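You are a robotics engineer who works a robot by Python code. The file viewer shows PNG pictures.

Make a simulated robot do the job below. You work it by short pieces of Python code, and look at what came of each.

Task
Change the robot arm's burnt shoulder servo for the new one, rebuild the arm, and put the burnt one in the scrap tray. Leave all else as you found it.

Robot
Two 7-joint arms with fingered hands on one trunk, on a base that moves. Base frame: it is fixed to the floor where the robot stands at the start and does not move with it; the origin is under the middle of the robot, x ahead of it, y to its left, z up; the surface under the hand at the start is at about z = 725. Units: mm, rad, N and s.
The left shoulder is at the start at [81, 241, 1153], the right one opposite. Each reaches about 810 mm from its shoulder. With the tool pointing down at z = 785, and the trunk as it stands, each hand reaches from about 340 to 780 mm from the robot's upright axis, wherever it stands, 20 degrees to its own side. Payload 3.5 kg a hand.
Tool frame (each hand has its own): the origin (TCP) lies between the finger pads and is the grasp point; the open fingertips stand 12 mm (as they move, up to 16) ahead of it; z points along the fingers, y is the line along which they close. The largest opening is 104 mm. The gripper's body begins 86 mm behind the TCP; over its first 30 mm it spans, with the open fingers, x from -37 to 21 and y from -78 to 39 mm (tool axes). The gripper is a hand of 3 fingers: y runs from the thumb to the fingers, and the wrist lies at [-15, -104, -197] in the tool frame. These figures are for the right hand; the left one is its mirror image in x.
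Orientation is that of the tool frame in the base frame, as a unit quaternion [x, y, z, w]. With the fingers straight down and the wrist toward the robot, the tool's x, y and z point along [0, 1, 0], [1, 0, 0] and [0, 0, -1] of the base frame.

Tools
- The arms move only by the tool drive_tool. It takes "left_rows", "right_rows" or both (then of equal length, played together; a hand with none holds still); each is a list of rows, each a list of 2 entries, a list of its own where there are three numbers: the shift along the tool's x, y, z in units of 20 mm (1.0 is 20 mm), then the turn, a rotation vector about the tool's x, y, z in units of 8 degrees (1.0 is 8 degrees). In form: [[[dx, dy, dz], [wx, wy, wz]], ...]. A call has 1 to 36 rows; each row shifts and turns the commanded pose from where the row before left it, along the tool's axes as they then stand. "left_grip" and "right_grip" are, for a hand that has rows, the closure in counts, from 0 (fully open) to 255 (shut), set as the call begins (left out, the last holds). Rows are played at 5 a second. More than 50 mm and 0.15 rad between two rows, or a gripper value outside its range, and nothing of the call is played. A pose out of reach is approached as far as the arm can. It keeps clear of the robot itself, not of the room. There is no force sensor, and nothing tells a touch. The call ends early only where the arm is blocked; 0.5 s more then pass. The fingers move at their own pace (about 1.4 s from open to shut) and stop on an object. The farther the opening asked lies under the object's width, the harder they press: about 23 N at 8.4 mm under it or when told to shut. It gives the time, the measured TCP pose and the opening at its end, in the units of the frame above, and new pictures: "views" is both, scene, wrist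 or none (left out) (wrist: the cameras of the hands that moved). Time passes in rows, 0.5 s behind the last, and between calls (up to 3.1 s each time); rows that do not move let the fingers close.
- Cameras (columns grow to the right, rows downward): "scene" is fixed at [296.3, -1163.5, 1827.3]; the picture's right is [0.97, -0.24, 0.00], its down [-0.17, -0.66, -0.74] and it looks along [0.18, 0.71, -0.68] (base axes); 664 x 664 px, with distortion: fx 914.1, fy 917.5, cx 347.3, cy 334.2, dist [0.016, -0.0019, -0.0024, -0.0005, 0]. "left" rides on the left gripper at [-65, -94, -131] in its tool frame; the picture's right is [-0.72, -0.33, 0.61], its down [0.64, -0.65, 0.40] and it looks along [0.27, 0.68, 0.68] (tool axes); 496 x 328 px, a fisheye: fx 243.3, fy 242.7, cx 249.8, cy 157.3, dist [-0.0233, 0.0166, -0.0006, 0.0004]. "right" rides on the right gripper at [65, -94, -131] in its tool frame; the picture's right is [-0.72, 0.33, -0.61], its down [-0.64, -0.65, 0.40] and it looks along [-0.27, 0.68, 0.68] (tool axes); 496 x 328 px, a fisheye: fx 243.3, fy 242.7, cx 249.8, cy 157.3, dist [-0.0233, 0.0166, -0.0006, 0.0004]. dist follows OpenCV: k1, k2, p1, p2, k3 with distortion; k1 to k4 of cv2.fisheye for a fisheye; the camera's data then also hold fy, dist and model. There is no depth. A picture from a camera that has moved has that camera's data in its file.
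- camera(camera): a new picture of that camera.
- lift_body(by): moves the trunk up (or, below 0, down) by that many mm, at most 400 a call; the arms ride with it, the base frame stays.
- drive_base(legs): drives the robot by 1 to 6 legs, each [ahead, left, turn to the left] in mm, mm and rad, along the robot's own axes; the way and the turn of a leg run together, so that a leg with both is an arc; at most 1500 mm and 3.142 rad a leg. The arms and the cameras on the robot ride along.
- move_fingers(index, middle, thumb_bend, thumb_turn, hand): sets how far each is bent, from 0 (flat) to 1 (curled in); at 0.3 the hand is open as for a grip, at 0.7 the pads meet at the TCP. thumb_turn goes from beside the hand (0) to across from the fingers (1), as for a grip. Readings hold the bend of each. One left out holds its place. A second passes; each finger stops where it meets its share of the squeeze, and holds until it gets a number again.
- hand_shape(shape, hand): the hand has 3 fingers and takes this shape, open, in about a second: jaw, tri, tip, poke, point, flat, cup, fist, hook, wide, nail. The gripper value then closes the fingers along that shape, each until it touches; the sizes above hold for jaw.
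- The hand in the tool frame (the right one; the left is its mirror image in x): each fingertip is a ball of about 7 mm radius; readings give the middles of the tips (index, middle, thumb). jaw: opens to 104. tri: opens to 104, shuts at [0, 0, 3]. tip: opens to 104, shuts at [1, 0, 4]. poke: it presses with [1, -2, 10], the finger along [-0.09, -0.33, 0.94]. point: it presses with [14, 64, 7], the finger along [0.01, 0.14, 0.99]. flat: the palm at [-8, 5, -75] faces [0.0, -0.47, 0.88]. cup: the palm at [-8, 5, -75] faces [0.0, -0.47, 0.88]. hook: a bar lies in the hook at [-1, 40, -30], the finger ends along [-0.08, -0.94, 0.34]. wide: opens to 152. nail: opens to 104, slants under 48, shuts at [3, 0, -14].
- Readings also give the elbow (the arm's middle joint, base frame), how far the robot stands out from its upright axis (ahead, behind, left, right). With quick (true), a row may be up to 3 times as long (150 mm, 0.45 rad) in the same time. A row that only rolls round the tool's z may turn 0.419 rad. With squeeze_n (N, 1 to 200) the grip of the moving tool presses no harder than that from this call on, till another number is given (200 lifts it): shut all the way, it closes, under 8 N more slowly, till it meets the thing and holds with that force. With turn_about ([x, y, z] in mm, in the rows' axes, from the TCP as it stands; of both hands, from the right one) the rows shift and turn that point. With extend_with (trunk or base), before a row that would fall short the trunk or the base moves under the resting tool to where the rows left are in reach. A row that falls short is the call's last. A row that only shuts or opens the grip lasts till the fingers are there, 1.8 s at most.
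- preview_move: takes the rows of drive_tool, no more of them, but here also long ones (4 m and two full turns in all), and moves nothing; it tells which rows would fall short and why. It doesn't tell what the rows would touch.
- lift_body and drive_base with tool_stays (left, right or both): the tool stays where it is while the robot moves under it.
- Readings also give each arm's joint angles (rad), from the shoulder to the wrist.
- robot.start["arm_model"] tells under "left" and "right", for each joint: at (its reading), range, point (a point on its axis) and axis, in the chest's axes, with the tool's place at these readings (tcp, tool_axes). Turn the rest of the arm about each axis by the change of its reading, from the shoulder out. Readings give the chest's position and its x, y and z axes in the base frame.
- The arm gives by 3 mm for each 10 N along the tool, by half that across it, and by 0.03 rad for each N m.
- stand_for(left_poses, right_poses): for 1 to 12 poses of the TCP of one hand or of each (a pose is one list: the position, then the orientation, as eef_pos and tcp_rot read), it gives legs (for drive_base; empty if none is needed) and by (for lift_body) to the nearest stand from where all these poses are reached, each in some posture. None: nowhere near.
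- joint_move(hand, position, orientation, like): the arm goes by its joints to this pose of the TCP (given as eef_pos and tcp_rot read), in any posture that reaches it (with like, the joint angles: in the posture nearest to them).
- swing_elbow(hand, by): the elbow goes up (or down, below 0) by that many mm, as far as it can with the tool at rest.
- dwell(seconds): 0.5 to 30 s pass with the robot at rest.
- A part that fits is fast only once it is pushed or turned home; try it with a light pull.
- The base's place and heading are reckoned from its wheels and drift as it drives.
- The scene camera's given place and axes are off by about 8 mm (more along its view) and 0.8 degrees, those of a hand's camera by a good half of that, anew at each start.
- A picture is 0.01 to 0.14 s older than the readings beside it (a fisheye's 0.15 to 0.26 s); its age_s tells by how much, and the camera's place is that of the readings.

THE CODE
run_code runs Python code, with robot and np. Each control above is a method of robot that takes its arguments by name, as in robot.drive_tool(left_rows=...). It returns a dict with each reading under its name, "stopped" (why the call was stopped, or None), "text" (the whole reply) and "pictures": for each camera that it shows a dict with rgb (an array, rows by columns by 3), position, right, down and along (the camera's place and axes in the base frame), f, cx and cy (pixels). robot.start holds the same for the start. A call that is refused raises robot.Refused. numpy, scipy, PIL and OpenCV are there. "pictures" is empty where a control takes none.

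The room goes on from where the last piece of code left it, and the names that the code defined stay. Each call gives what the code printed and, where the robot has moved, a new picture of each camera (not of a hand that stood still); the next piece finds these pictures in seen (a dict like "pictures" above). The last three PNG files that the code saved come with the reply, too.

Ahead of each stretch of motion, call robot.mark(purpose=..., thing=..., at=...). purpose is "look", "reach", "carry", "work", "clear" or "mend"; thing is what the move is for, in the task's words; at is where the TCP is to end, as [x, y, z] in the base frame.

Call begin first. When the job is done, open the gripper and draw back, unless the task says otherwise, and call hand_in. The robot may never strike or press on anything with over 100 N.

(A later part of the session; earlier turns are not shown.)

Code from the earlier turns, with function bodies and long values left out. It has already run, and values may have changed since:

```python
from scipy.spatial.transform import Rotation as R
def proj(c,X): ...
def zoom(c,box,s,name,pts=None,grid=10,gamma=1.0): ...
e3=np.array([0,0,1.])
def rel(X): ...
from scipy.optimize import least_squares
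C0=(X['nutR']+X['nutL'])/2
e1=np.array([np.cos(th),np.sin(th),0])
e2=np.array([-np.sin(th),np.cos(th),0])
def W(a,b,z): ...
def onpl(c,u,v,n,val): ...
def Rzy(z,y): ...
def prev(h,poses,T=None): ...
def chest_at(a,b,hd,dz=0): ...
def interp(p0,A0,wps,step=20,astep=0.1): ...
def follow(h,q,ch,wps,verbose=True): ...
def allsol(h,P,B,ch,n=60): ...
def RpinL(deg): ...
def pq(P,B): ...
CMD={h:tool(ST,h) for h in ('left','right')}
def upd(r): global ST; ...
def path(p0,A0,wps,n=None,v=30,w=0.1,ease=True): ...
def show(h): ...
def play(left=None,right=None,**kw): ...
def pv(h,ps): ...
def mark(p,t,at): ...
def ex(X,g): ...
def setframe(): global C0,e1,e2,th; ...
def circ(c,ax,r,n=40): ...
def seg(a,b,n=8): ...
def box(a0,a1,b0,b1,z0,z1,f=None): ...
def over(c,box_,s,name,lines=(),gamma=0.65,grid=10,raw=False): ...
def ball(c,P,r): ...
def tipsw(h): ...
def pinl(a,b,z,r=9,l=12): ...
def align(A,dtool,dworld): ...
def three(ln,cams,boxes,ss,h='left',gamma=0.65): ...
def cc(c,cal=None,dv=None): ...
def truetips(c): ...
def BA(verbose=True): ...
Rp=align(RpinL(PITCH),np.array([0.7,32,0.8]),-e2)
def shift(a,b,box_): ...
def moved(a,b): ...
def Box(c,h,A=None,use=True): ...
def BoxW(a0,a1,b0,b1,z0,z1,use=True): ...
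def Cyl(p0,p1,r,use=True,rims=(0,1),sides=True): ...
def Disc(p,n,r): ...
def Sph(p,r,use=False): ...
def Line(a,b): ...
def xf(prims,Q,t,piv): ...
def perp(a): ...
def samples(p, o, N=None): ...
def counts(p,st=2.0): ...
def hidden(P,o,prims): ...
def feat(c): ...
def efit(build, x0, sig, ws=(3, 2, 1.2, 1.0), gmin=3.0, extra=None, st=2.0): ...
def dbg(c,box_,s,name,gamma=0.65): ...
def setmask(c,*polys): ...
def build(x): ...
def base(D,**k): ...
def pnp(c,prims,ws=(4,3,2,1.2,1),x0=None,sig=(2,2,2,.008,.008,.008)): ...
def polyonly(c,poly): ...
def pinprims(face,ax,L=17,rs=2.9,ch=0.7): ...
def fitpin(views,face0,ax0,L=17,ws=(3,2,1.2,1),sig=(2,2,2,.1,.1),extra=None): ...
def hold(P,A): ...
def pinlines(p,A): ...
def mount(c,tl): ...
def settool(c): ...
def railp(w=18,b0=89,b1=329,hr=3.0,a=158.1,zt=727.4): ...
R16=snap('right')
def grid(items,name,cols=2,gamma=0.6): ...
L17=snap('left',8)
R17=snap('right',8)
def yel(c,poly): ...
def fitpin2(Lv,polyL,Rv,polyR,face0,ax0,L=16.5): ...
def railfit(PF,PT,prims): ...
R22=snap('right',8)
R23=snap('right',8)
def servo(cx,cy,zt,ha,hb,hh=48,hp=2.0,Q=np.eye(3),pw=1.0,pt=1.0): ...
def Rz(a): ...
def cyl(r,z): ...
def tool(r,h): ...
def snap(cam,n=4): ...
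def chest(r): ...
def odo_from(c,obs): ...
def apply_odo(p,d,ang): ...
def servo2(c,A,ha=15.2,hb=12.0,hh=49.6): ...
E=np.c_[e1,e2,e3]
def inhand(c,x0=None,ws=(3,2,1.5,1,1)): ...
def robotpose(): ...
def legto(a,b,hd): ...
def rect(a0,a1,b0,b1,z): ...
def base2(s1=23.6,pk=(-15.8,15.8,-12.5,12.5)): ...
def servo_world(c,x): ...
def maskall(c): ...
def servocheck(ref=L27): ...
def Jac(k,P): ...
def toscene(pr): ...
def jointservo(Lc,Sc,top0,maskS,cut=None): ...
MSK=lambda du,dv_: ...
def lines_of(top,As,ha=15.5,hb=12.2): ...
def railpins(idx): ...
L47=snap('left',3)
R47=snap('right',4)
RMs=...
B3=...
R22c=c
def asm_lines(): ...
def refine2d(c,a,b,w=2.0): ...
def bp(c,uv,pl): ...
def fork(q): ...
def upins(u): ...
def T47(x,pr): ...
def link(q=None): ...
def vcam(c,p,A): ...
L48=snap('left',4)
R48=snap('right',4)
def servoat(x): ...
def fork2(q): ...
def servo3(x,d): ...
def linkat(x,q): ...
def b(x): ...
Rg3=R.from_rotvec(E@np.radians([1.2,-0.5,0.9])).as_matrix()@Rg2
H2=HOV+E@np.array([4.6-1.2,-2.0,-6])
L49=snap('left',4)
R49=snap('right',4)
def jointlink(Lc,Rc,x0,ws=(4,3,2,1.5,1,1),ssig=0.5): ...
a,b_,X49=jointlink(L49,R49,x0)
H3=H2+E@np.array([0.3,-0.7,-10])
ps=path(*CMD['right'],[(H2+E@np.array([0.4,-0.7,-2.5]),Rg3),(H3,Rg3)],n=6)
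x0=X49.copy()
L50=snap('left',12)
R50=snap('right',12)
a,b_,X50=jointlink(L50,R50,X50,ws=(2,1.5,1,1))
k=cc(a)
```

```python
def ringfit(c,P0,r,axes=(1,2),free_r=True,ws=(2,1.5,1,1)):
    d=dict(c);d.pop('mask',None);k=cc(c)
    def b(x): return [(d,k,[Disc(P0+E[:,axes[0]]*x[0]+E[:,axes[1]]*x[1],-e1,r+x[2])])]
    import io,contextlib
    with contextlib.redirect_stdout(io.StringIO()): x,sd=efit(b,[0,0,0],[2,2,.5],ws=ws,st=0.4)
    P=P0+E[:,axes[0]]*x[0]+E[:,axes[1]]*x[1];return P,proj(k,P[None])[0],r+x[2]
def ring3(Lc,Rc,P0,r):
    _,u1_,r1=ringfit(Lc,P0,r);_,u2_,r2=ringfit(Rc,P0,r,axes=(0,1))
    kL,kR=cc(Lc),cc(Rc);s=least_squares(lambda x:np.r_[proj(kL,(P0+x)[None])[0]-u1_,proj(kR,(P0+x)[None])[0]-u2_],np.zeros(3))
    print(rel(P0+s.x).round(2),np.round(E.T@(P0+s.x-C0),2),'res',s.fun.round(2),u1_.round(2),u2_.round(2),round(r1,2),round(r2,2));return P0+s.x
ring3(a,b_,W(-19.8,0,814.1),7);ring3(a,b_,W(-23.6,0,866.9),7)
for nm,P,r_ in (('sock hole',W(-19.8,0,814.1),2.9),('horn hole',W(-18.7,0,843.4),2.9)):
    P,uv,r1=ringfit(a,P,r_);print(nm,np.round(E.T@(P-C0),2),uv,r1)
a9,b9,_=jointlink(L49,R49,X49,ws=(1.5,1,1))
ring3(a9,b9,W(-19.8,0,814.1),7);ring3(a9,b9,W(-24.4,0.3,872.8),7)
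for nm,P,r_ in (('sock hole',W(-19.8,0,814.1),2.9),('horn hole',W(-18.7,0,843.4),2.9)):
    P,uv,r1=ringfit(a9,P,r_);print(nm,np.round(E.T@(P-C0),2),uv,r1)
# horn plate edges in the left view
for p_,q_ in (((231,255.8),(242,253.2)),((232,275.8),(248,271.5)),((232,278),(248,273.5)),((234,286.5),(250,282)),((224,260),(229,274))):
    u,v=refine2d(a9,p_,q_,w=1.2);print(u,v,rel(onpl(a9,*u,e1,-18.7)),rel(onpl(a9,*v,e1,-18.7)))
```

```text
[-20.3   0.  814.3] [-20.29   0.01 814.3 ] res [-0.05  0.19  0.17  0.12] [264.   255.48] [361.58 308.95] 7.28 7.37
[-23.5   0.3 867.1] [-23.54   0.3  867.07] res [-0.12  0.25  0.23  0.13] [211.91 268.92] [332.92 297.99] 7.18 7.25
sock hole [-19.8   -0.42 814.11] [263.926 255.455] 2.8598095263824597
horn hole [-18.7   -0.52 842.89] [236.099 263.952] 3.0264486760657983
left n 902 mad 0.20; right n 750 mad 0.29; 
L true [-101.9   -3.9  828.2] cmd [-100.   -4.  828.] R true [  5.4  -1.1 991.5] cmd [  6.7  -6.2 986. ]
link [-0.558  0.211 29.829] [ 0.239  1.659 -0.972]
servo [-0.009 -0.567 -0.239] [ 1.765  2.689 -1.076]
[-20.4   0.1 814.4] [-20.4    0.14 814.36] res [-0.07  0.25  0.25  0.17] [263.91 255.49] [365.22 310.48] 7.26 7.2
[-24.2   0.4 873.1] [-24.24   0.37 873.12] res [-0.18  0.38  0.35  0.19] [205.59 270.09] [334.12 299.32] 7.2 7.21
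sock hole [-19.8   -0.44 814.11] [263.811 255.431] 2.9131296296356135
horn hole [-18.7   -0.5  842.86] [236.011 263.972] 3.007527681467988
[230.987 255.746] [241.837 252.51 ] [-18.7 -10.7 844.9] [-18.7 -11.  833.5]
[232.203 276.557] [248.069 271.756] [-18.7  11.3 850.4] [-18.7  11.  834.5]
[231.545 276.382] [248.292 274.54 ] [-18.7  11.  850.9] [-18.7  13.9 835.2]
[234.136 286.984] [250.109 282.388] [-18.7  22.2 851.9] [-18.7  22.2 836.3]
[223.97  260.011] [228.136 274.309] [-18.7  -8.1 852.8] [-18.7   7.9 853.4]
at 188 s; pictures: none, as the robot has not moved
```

```python
import io,contextlib
def prepR(c,dv=None):
    d=dict(c);setmask(d,*RMs)
    with contextlib.redirect_stdout(io.StringIO()): pnp(d,B3,ws=(3,2,1.5,1,1),x0=R22c['dv'] if dv is None else dv)
    return d
for nm,c,z in (('R22',R22,843.4),('R17',R17,843.4),('R23',R23,851),('R16',R16,843.4)):
    d=prepR(c);o=[]
    for P0 in (W(-19.8,0,814.1),W(-23.6,0,z)):
        P,uv,r1=ringfit(d,P0,7,axes=(0,2),ws=(3,2,1.5,1,1));o.append(E.T@(P-C0));print(nm,o[-1].round(2),uv.round(2),round(r1,2))
    print('  diff',(o[1]-o[0]).round(2))
for nm,d,z in (('R50',b_,867),('R49',b9,873)):
    o=[]
    for P0 in (W(-19.8,0,814.1),W(-23.6,0,z)):
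        P,uv,r1=ringfit(d,P0,7,axes=(0,2),ws=(3,2,1.5,1,1));o.append(E.T@(P-C0));print(nm,o[-1].round(2),uv.round(2),round(r1,2))
    print('  diff',(o[1]-o[0]).round(2))
```

```text
R22 [-20.88   0.   814.92] [345.71 299.55] 6.87
R22 [-24.04  -0.   844.21] [329.38 294.54] 7.14
  diff [-3.16 -0.   29.28]
R17 [-20.68   0.   815.17] [345.2  299.48] 6.91
R17 [-23.99  -0.   844.19] [329.2  294.52] 7.11
  diff [-3.3  -0.   29.02]
R23 [-20.5    0.   814.92] [350.24 300.87] 7.21
R23 [-24.84   0.   851.8 ] [330.49 294.86] 7.13
  diff [-4.33 -0.   36.88]
R16 [-20.15   0.   814.8 ] [345.74 299.05] 7.06
R16 [-24.04  -0.   844.46] [329.3  294.41] 7.15
  diff [-3.88 -0.   29.66]
R50 [-20.25   0.   814.66] [361.61 308.95] 7.37
R50 [-23.66  -0.   867.81] [332.93 297.98] 7.19
  diff [-3.41 -0.   53.15]
R49 [-20.41   0.   815.17] [365.23 310.48] 7.2
R49 [-24.35  -0.   874.13] [334.15 299.29] 7.17
  diff [-3.94 -0.   58.97]
at 188 s; pictures: none, as the robot has not moved
```

```python
print(rel(onpl(a,211.91,268.92,e1,-23.1)),rel(onpl(a9,205.59,270.09,e1,-23.7)))
H4=W(6.7,-7.1,991.3)
mark('mend','upper arm',H4)
ps=path(*CMD['right'],[(H4,Rg3)],n=3)
r=play(right=ps+[ps[-1]]*2)
L51=snap('left',6);R51=snap('right',6)
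x0=X49.copy();x0[12:15]+=[0.2,-1.2,-4.5]
a,b_,X51=jointlink(L51,R51,x0)
def ringcheck(a,b_,z):
    Ps=ring3(a,b_,W(-20.2,0,814.2),7);Pf=ring3(a,b_,W(-23.8,0,z),7);d=E.T@(Pf-Ps)
    _,uf,_=ringfit(a,Pf,7);_,us,_=ringfit(a,Ps,7)
    print('fork-socket',d.round(2),'left-only e2: fork',((onpl(a,*uf,e1,-19.8+d[0])-C0)@e2).round(2),'socket',((onpl(a,*us,e1,-19.8)-C0)@e2).round(2),'horn -0.52')
ringcheck(a,b_,843.2+X51[14])
grid([(L51,(180,235,280,305),7,[]),(R51,(310,235,390,320),7,[])],'/tmp/a.png')
```

```text
[-23.1  -0.1 866.9] [-23.7  -0.2 872.9]
t 189.4 stopped None chest [58.5, -1.8, 1156.3]
right rel [  7.   -5.9 989.7] meas-cmd [ 0.3  1.2 -1.6] rot [-0.03  0.09 -0.2 ] w 38.4 tips [[6.9, 27.1, 3.3], [-10.9, 27.9, 4.4], [-1.7, -30.0, 2.9]] q [0.71, 0.387, -0.634, 1.604, 1.927, -0.668, 0.382] elb [-371. -262.  918.]
left n 839 mad 0.21; right n 744 mad 0.28; 
L true [-101.7   -4.   828.4] cmd [-100.   -4.  828.] R true [  3.9  -2.  985.8] cmd [  6.7  -7.1 991.3]
link [ 1.928 -0.264 24.452] [ 0.105  0.112 -0.951]
servo [-0.388 -0.43  -0.013] [ 1.842  2.026 -0.79 ]
[-20.4   0.  814.2] [-20.44   0.   814.23] res [-0.02  0.08  0.07  0.05] [263.97 255.52] [361.88 308.87] 7.26 7.18
[-22.2  -0.  867.3] [-22.18  -0.05 867.34] res [-0.14  0.29  0.27  0.15] [211.56 269.18] [333.96 296.34] 7.19 7.05
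fork-socket [-1.74 -0.05 53.11] left-only e2: fork -0.58 socket -0.33 horn -0.52
at 189 s; pictures: scene, right, t.png, a.png
```

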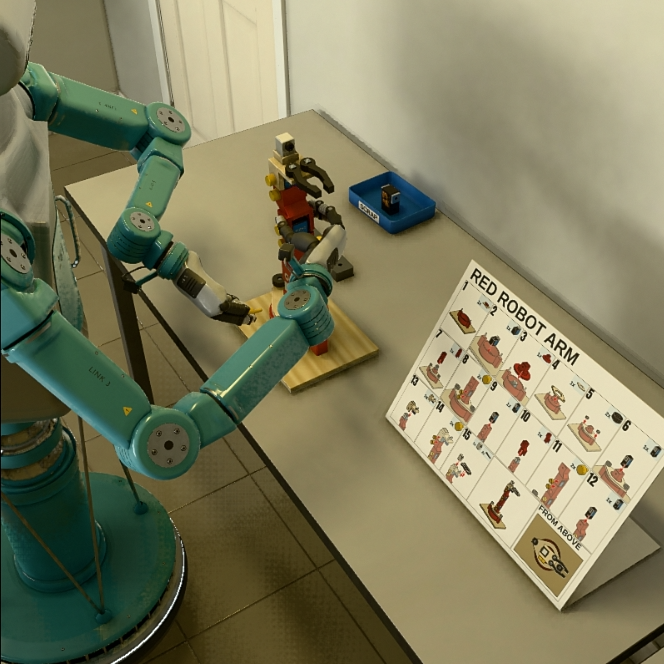

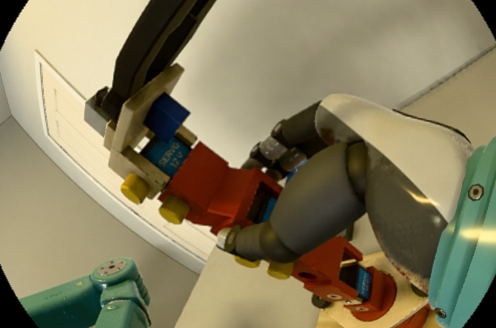

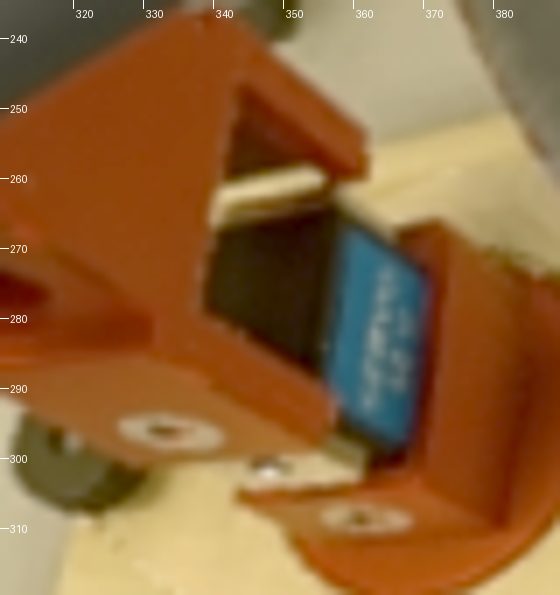

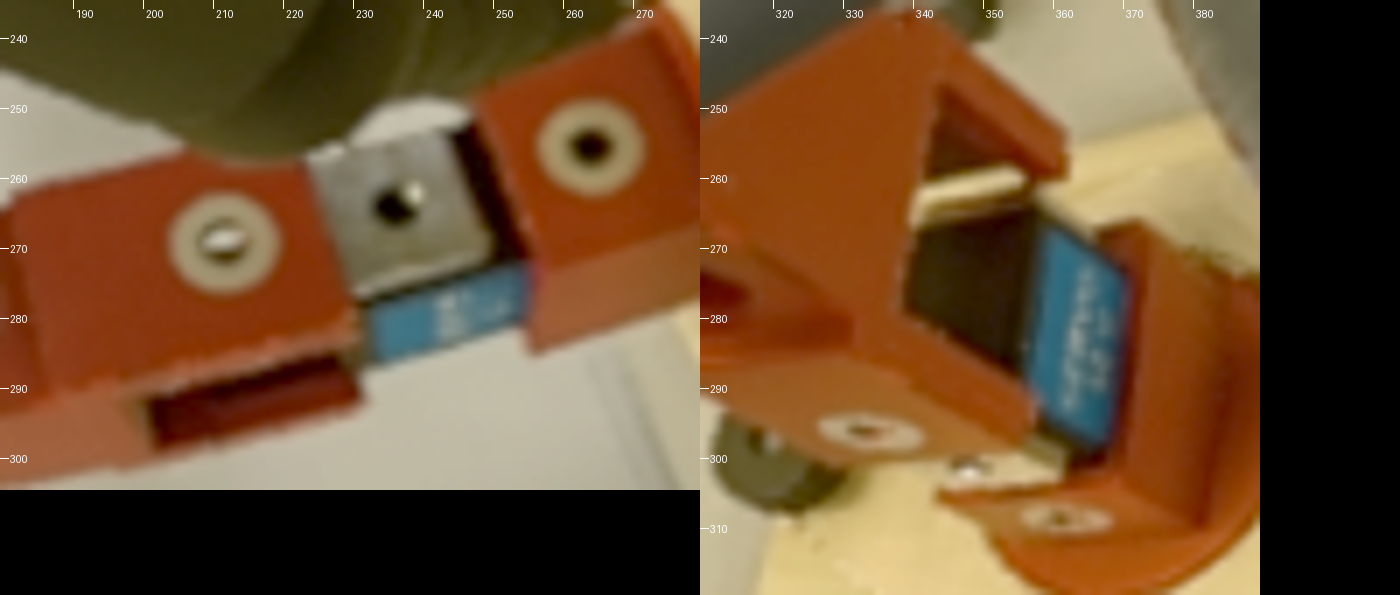

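```python
H5=H4+E@np.array([-2.2,0,1.0])
ps=path(*CMD['right'],[(H5,Rg3)],n=2)
r=play(right=ps+[ps[-1]]*2)
L52=snap('left',6);R52=snap('right',6)
x0=X51.copy();x0[12:15]+=[-2.2,0,1]
a,b_,X52=jointlink(L52,R52,x0)
ringcheck(a,b_,843.2+X52[14])
grid([(L52,(180,235,280,305),7,[]),(R52,(310,235,390,320),7,[])],'/tmp/a.png')
```

```text
t 190.3 stopped None chest [58.5, -1.8, 1156.3]
right rel [  4.5  -7.  990.6] meas-cmd [-0.   0.1 -1.7] rot [-0.03  0.09 -0.2 ] w 38.9 tips [[5.0, 26.6, 4.1], [-12.2, 27.6, 3.5], [-0.9, -29.7, 3.3]] q [0.707, 0.391, -0.634, 1.614, 1.925, -0.665, 0.386] elb [-369. -264.  918.]
left n 815 mad 0.21; right n 724 mad 0.28; 
L true [-101.9   -4.1  828.3] cmd [-100.   -4.  828.] R true [  3.4  -2.  988. ] cmd [  4.5  -7.1 992.3]
link [-0.488 -1.296 26.041] [ 0.052  0.913 -1.062]
servo [-0.254 -0.429 -0.006] [ 1.498  1.942 -0.743]
[-20.4   0.1 814.3] [-20.4    0.05 814.3 ] res [-0.05  0.17  0.16  0.11] [263.96 255.56] [362.78 308.51] 7.27 7.15
[-24.4  -1.  868.9] [-24.4   -0.98 868.87] res [-0.13  0.28  0.25  0.14] [209.54 267.96] [334.92 298.01] 7.17 7.17
fork-socket [-4.   -1.03 54.57] left-only e2: fork -1.49 socket -0.36 horn -0.52
at 190 s; pictures: scene, t.png, a.png
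```

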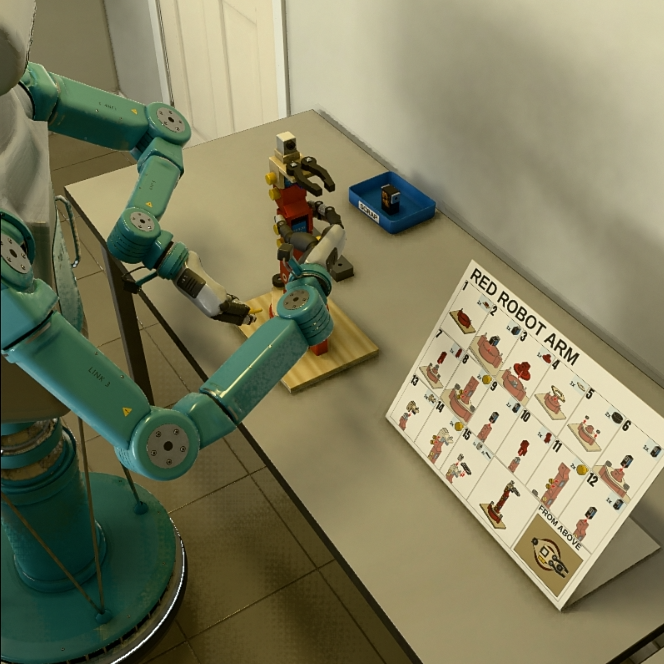

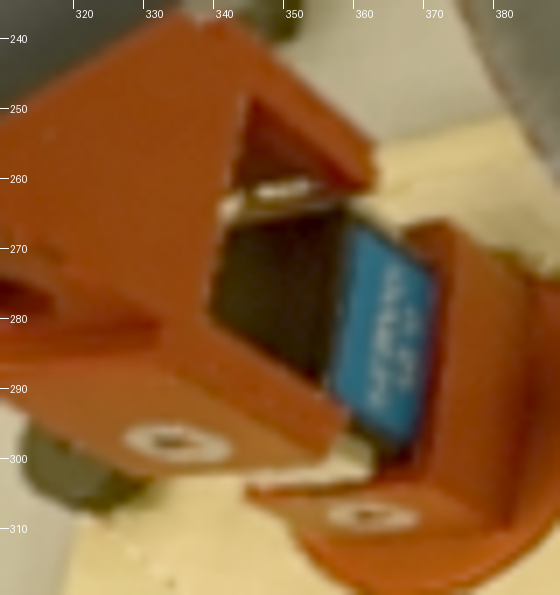

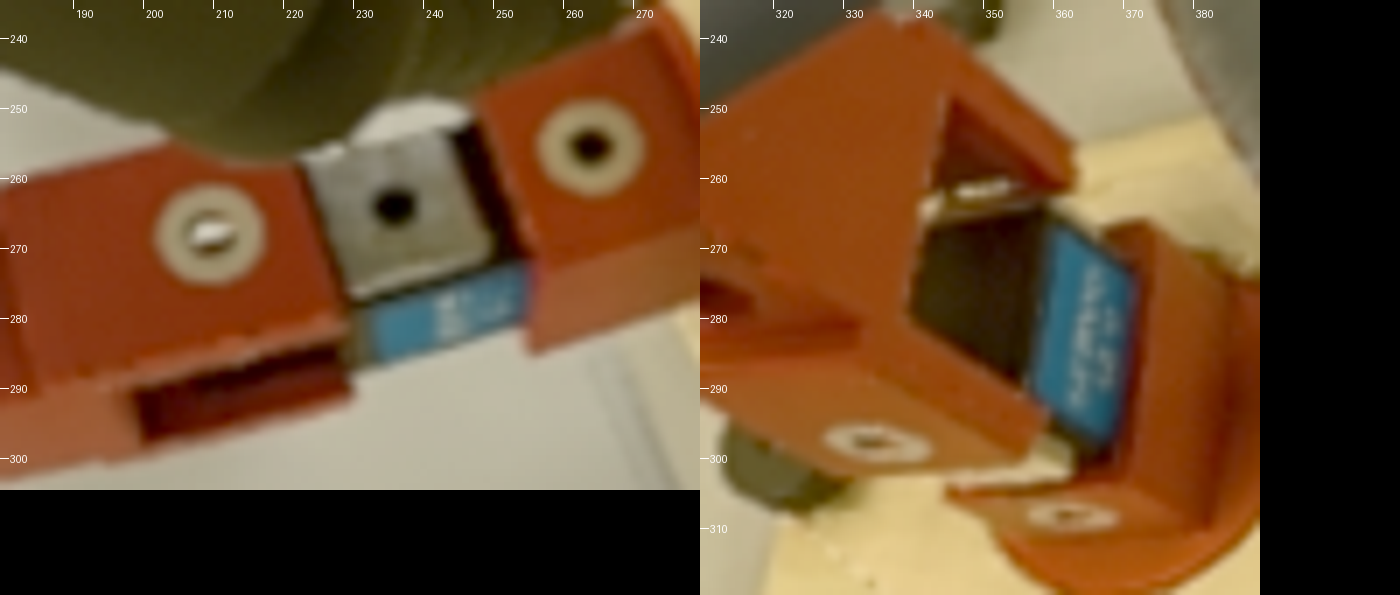

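```python
H6=H5+E@np.array([0.6,1.0,-1.0])
ps=path(*CMD['right'],[(H6,Rg3)],n=2)
r=play(right=ps+[ps[-1]]*2)
L53=snap('left',6);R53=snap('right',6)
x0=X52.copy();x0[12:15]+=[0.6,1,-1]
a,b_,X53=jointlink(L53,R53,x0)
ringcheck(a,b_,843.2+X53[14])
grid([(L53,(180,235,280,305),7,[]),(R53,(310,235,390,320),7,[])],'/tmp/a.png')
```

```text
t 191.2 stopped None chest [58.5, -1.8, 1156.3]
right rel [  3.8  -5.3 988.9] meas-cmd [-1.3  0.8 -2.4] rot [-0.03  0.09 -0.2 ] w 38.9 tips [[5.0, 26.6, 4.1], [-12.2, 27.6, 3.5], [-0.9, -29.7, 3.3]] q [0.707, 0.389, -0.635, 1.614, 1.923, -0.663, 0.386] elb [-372. -262.  918.]
left n 818 mad 0.21; right n 718 mad 0.28; 
L true [-101.7   -4.1  828.4] cmd [-100.   -4.  828.] R true [  2.5  -0.7 987.4] cmd [  5.1  -6.1 991.3]
link [-0.433 -1.12  25.675] [-0.801  0.007 -1.137]
servo [-0.405 -0.176  0.024] [ 1.03  1.91 -0.67]
[-20.4   0.1 814.3] [-20.37   0.06 814.3 ] res [-0.06  0.22  0.21  0.15] [263.94 255.45] [363.39 308.14] 7.25 7.27
[-24.6  -0.5 868.5] [-24.63  -0.48 868.51] res [-0.18  0.39  0.36  0.21] [210.01 268.03] [335.25 297.67] 7.21 7.08
fork-socket [-4.26 -0.54 54.21] left-only e2: fork -1.07 socket -0.38 horn -0.52
at 191 s; pictures: scene, t.png, a.png
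```

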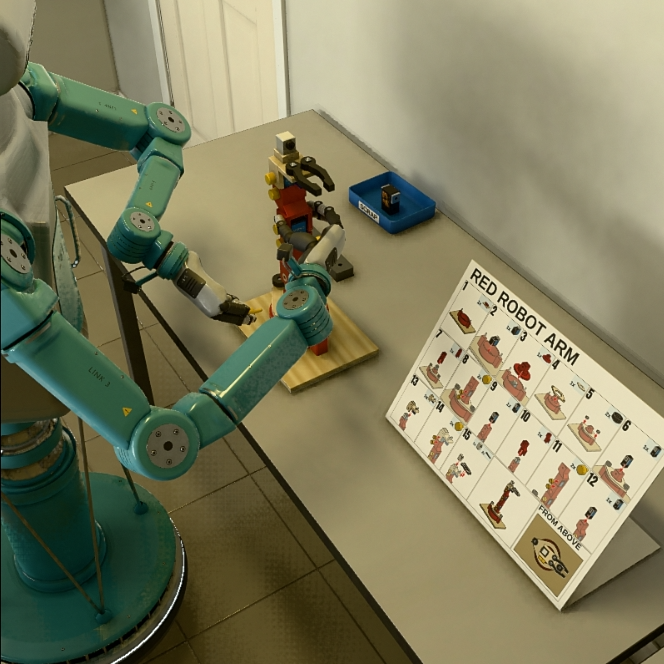

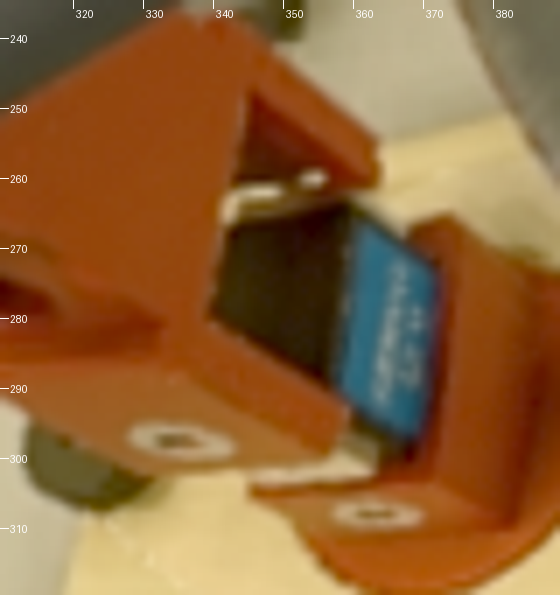

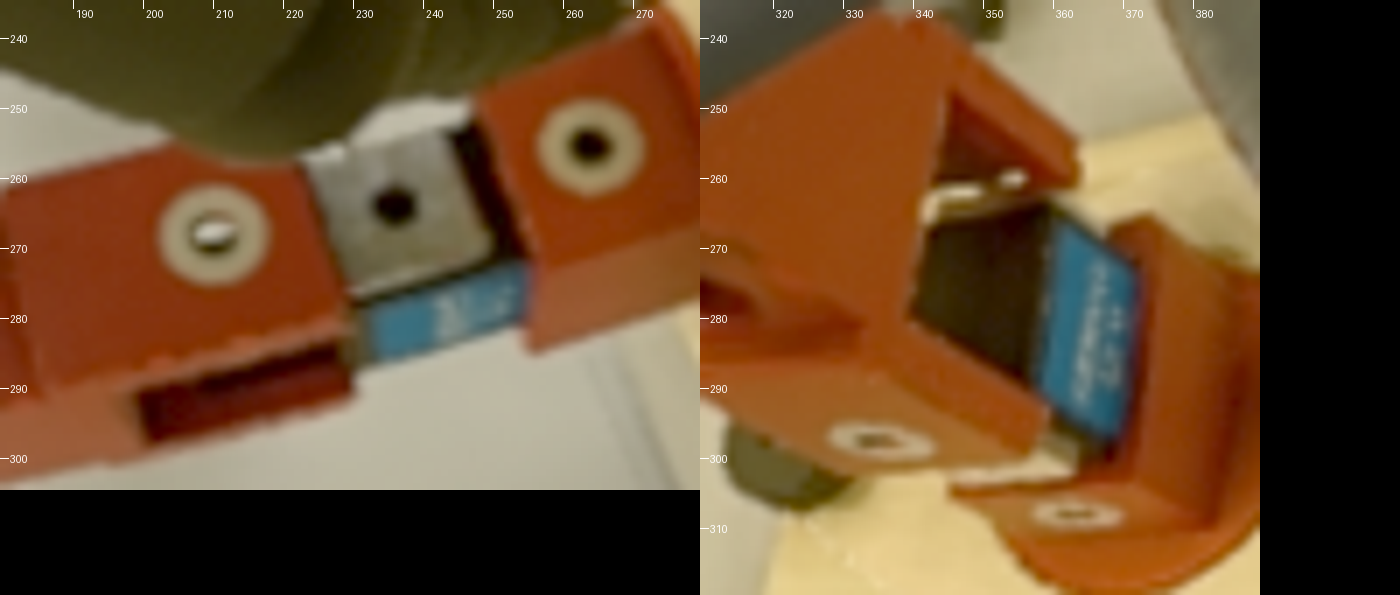

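```python
H7=H6+E@np.array([0.8,0.4,0])
mark('carry','upper arm',W(4,-5.5,963))
ps=[(H7,Rg3),(H7,Rg3)]+path(H7,Rg3,[(H7-5*e3,Rg3)],n=4)
r=play(right=ps+[ps[-1]]*2)
L54=snap('left',6);R54=snap('right',6)
x0=X53.copy();x0[12:15]+=[0.7,0.5,-3]
a,b_,X54=jointlink(L54,R54,x0)
ringcheck(a,b_,843.2+X54[14])
grid([(L54,(180,235,280,305),7,[]),(R54,(310,235,390,320),7,[])],'/tmp/a.png')
```

```text
t 192.9 stopped None chest [58.5, -1.8, 1156.3]
right rel [  5.9  -4.6 984.5] meas-cmd [ 0.   1.1 -1.8] rot [-0.03  0.09 -0.2 ] w 38.9 tips [[5.0, 26.6, 4.1], [-12.2, 27.6, 3.5], [0.4, -29.8, 3.0]] q [0.702, 0.379, -0.63, 1.599, 1.929, -0.67, 0.367] elb [-370. -260.  914.]
left n 822 mad 0.21; right n 684 mad 0.28; 
L true [-101.9   -4.   828.3] cmd [-100.   -4.  828.] R true [  4.1  -0.1 982.7] cmd [  5.9  -5.7 986.3]
link [-0.292 -0.444 21.057] [-0.702  0.955 -0.967]
servo [-0.558 -0.146  0.095] [ 0.816  1.53  -0.411]
[-20.4   0.1 814.3] [-20.4    0.09 814.35] res [-0.06  0.22  0.2   0.14] [263.92 255.51] [361.63 308.26] 7.24 7.32
[-24.    0.1 864.2] [-24.03   0.15 864.22] res [-0.14  0.31  0.28  0.16] [214.64 267.88] [334.95 298.4 ] 7.16 7.16
fork-socket [-3.63  0.06 49.87] left-only e2: fork -0.38 socket -0.36 horn -0.52
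at 193 s; pictures: scene, right, t.png, a.png
```

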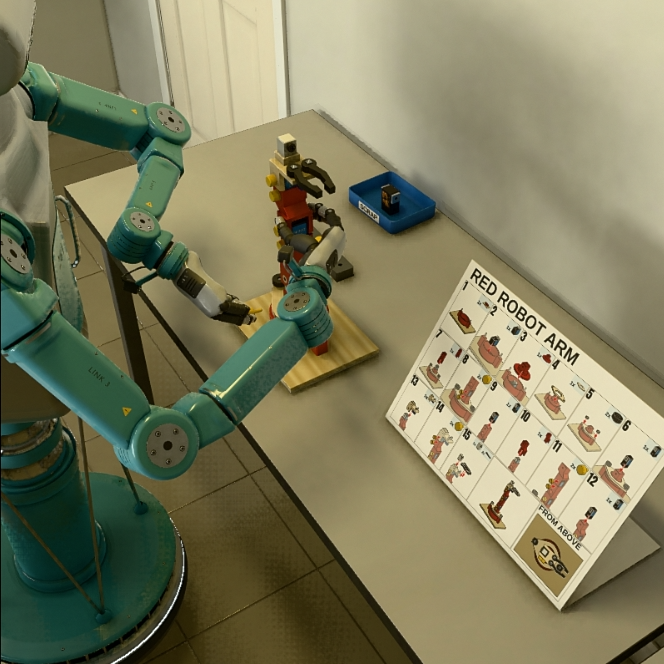

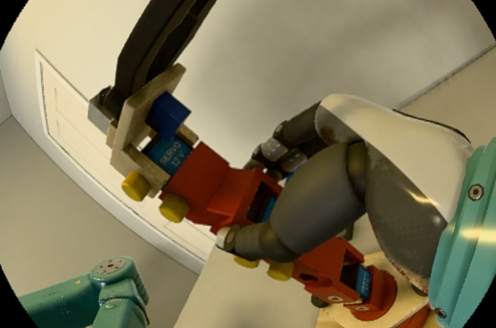

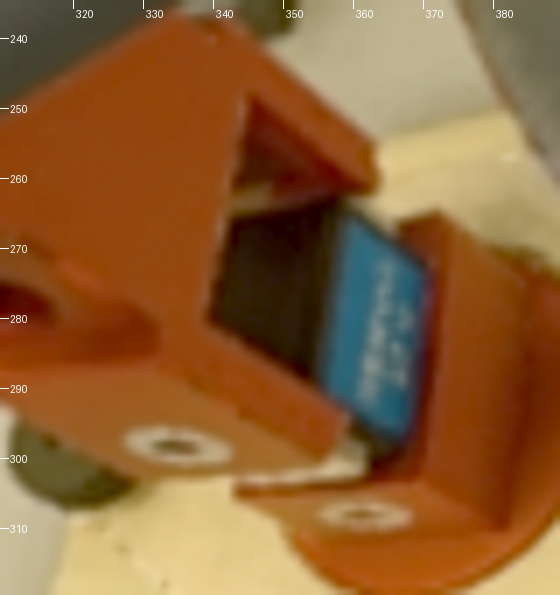

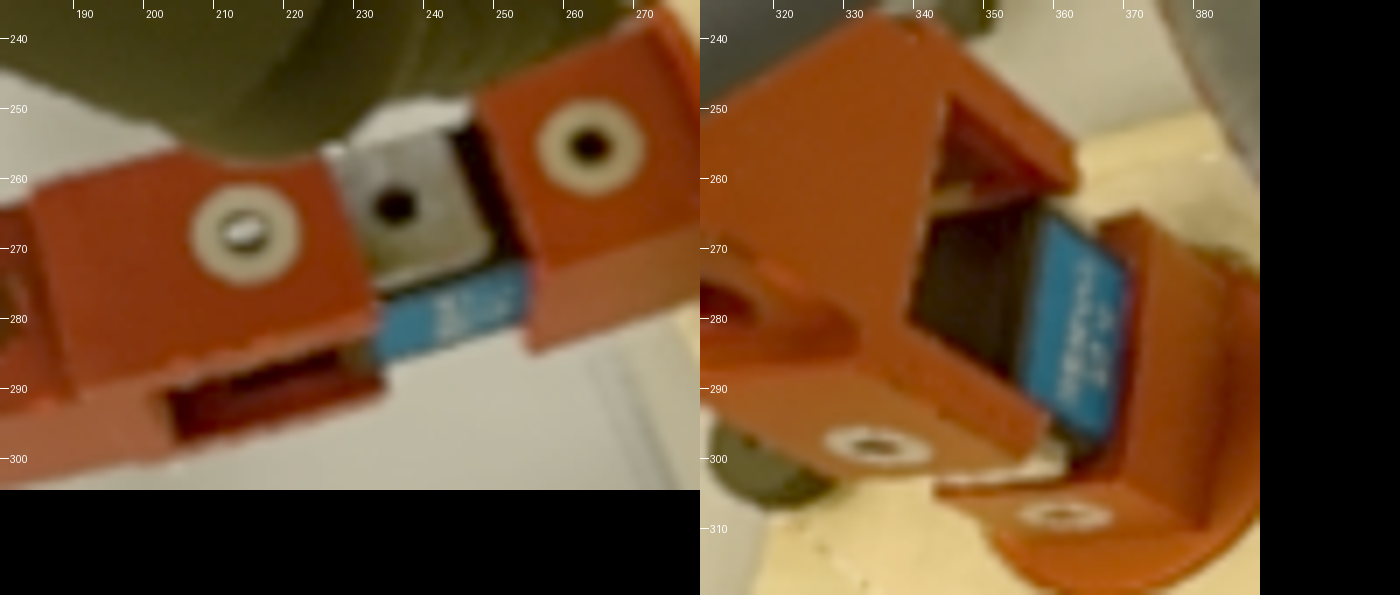

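```python
H8=W(4.7,-6.6,963.0)
ps=path(*CMD['right'],[(H8,Rg3)],n=9)
r=play(right=ps+[ps[-1]]*2)
L55=snap('left',6);R55=snap('right',6)
x0=X54.copy();x0[12:15]+=[0,0,-21]
a,b_,X55=jointlink(L55,R55,x0,ssig=0.2)
ringcheck(a,b_,843.2+X55[14])
grid([(L55,(180,235,280,305),7,[]),(R55,(290,235,390,320),7,[]),(R55,(140,100,400,328),2.7,[]),(R22,(140,100,400,328),2.7,[])],'/tmp/a.png')
```

```text
t 195.3 stopped None chest [58.8, -3.4, 1155.7]
right rel [  4.8  -5.9 962. ] meas-cmd [ 0.1  0.7 -1. ] rot [ 0.06 -0.04 -0.21] w 38.5 tips [[5.0, 26.6, 4.1], [-11.6, 26.9, 4.1], [0.4, -29.8, 3.0]] q [0.668, 0.361, -0.621, 1.543, 1.977, -0.693, 0.262] elb [-375. -251.  910.]
left n 651 mad 0.21; right n 610 mad 0.27; 
L true [-101.7   -4.   828.1] cmd [-100.   -4.  828.] R true [  2.3  -1.4 960.4] cmd [  4.7  -6.6 963. ]
link [-0.306 -0.256  0.445] [-0.278 -0.13  -0.81 ]
servo [-0.508 -0.191  0.097] [ 0.756  1.515 -0.39 ]
[-20.8   0.2 814.3] [-20.83   0.17 814.25] res [-0.04  0.11  0.1   0.07] [263.94 255.49] [350.24 302.12] 7.19 7.03
[-24.4   0.3 843.1] [-24.37   0.34 843.1 ] res [-0.13  0.3   0.26  0.17] [235.97 262.33] [333.16 296.99] 7.25 7.14
fork-socket [-3.54  0.18 28.85] left-only e2: fork -0.35 socket -0.36 horn -0.52
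at 195 s; pictures: scene, right, t.png, a.png
```

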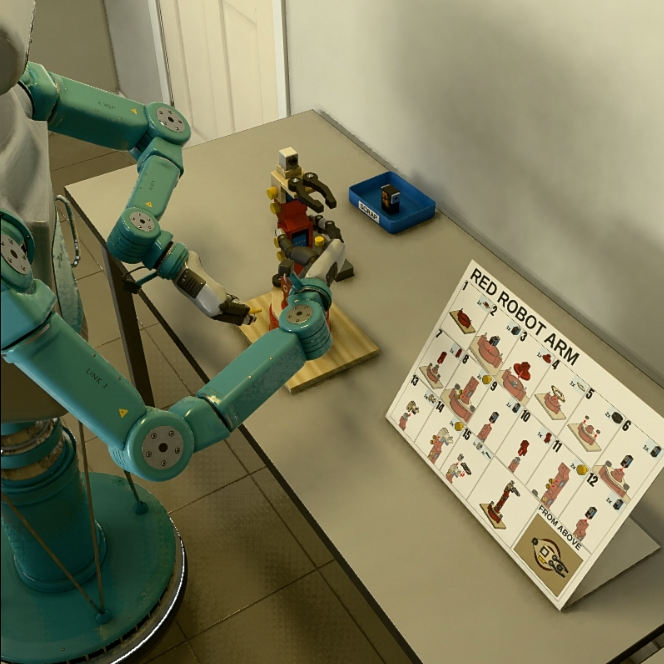

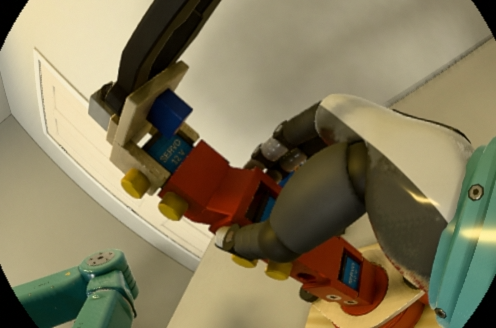

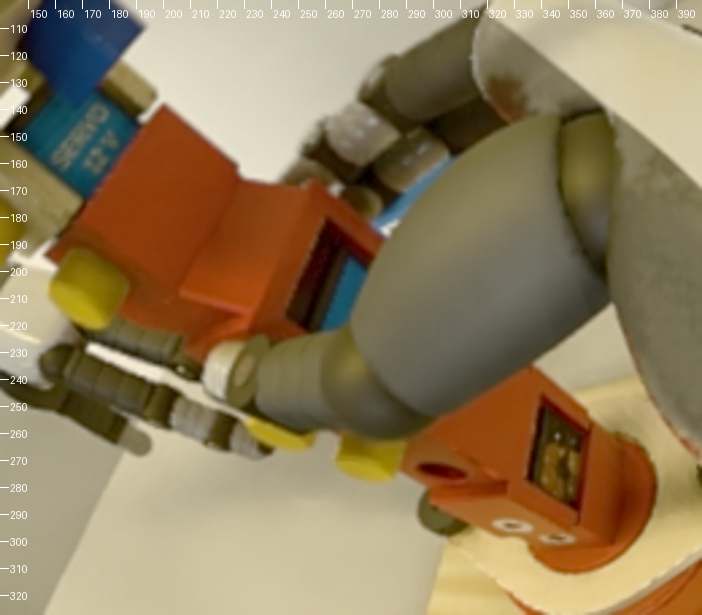

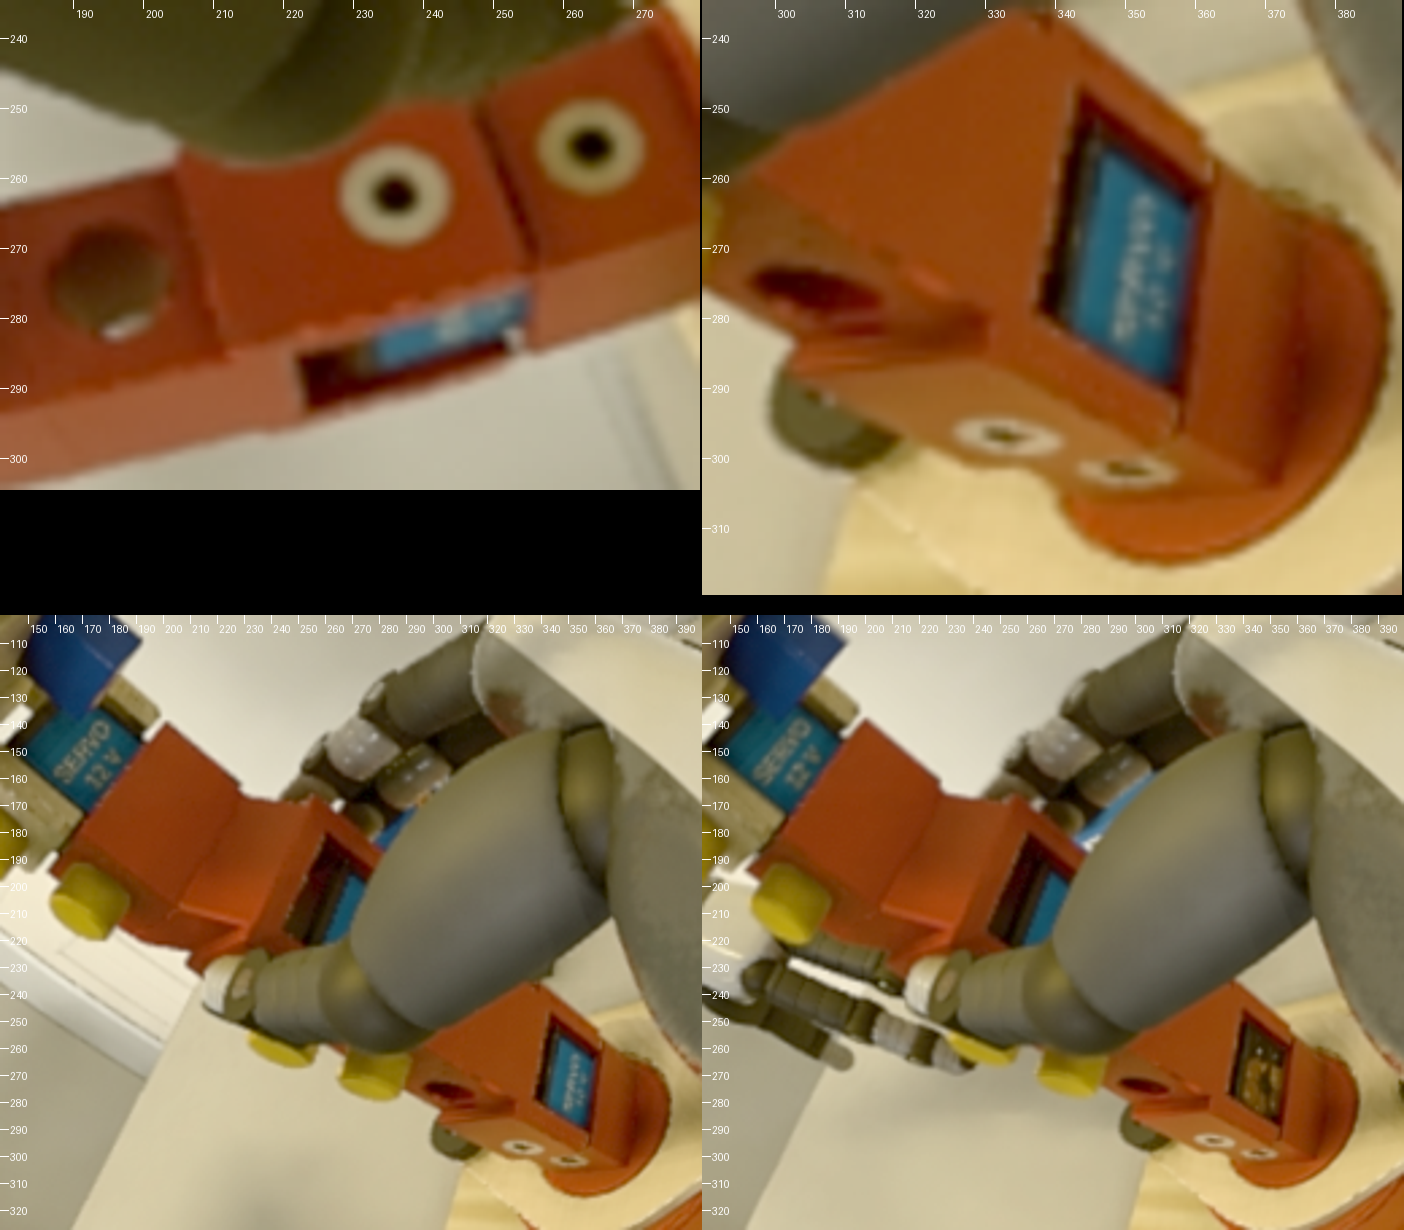

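```python
L55=a;S55=snap('scene',8)
grid([(L47,(235,190,280,230),16,[]),(L55,(235,190,280,230),16,[]),(L17,(235,190,280,230),16,[]),(S55,(230,295,275,335),16,[])],'/tmp/a.png')
print(rel(cc(L17)['true'][0]),L17.get('dv'))
```

```text
[-56.   -0.4 817.3] [ 2.644 -0.628 -0.979  0.005 -0.003  0.005]
at 195 s; pictures: t.png, a.png
```

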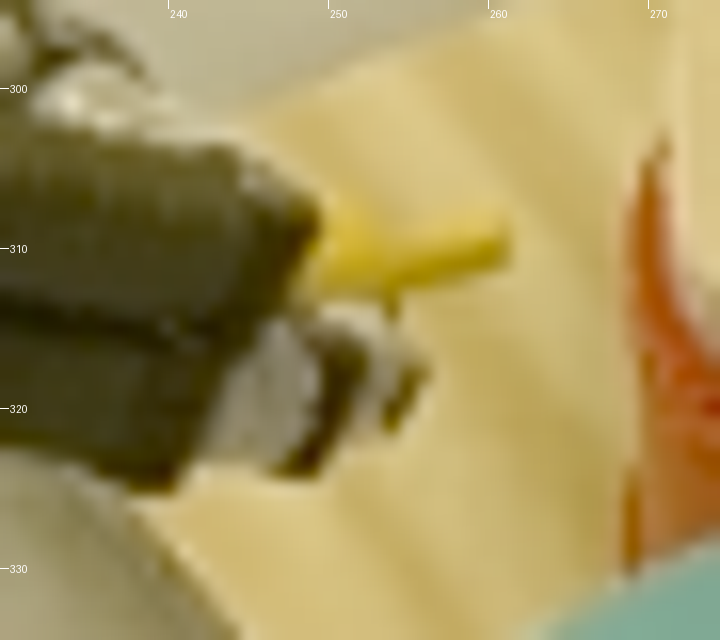

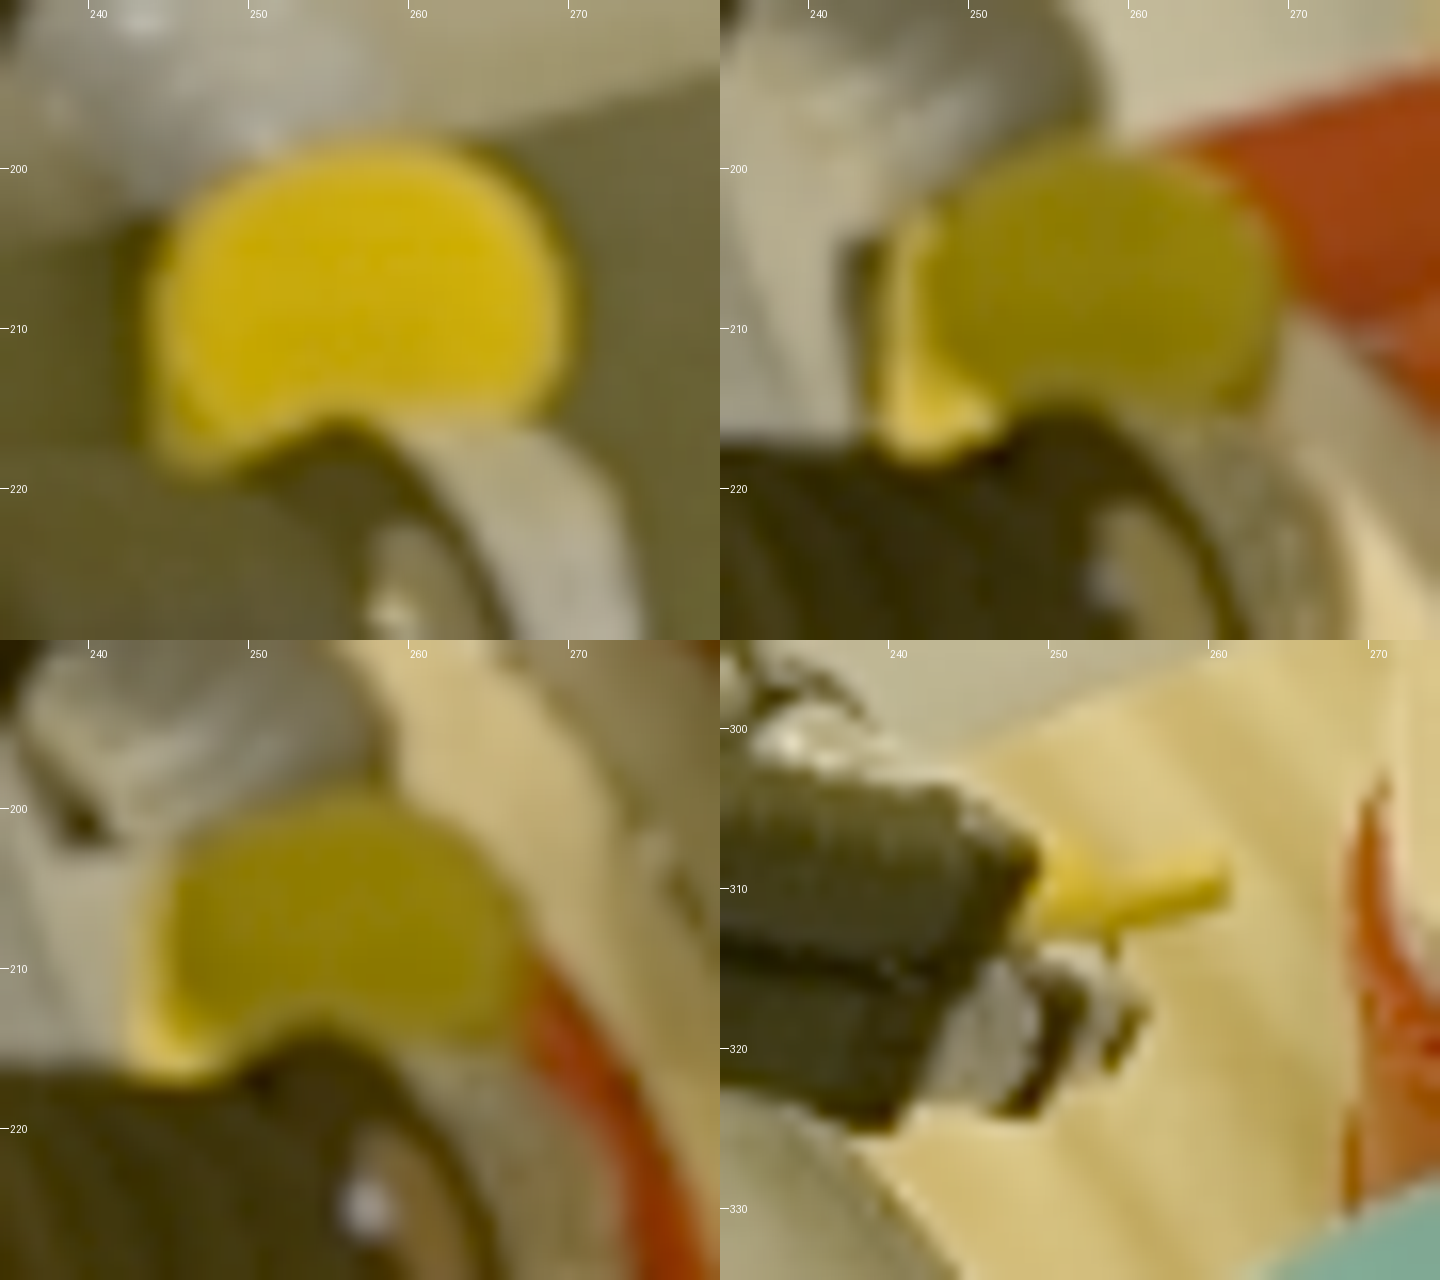

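```python
PF=np.array([-1.5,0.5,1.5]);PA=np.array([0.652,-0.005,0.758]);PT=PF+28.5*PA
Rp1=align(Rp,PA,e1);print(np.degrees(E.T@R.from_matrix(Rp1@Rp.T).as_rotvec()), np.degrees(E.T@R.from_matrix(cc(L55)['true'][1]@CMD['left'][1].T).as_rotvec()))
offL=E@np.array([-1.8,0,0.2])
T1=hold(W(-26.5,0,814.2),Rp1)-offL;print(rel(T1))
H9=H8-1.5*e3
mark('carry','lower shoulder pin',T1+22.5*e1)
ps=path(*CMD['left'],[(T1-14*e1+1.5*e3,Rp1),(T1,Rp1)],n=8)
r=play(left=ps+[ps[-1]]*2,right=path(*CMD['right'],[(H9,Rg3)],n=4))
L56=snap('left',6);R56=snap('right',6);S56=snap('scene',4)
grid([(L56,(225,180,305,260),9,[]),(R56,(310,275,380,328),11,[]),(S56,(245,280,305,335),12,[])],'/tmp/a.png')
```

```text
[-0.    -1.299  1.616] [0.115 0.371 0.424]
[-53.4   0.5 816.1]
t 197.5 stopped None chest [58.6, -3.4, 1155.7]
left rel [-51.7   0.5 815.8] meas-cmd [ 1.6 -0.  -0.3] rot [0.12 0.31 0.19] w 14.4 tips [[-0.2, 14.4, 3.6], [9.1, -2.4, -56.8], [-0.6, -14.8, 3.2]] q [1.201, 0.44, -1.777, 2.112, -0.101, -1.295, 0.421] elb [ -81.  359. 1001.]
right rel [  5.4  -5.6 961. ] meas-cmd [ 0.7  1.  -0.5] rot [ 0.06 -0.04 -0.21] w 38.6 tips [[6.1, 27.2, 3.9], [-11.4, 28.8, 3.5], [0.4, -29.8, 3.0]] q [0.667, 0.36, -0.621, 1.543, 1.979, -0.695, 0.26] elb [-378. -248.  910.]
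at 198 s; pictures: scene, left, t.png, a.png
```

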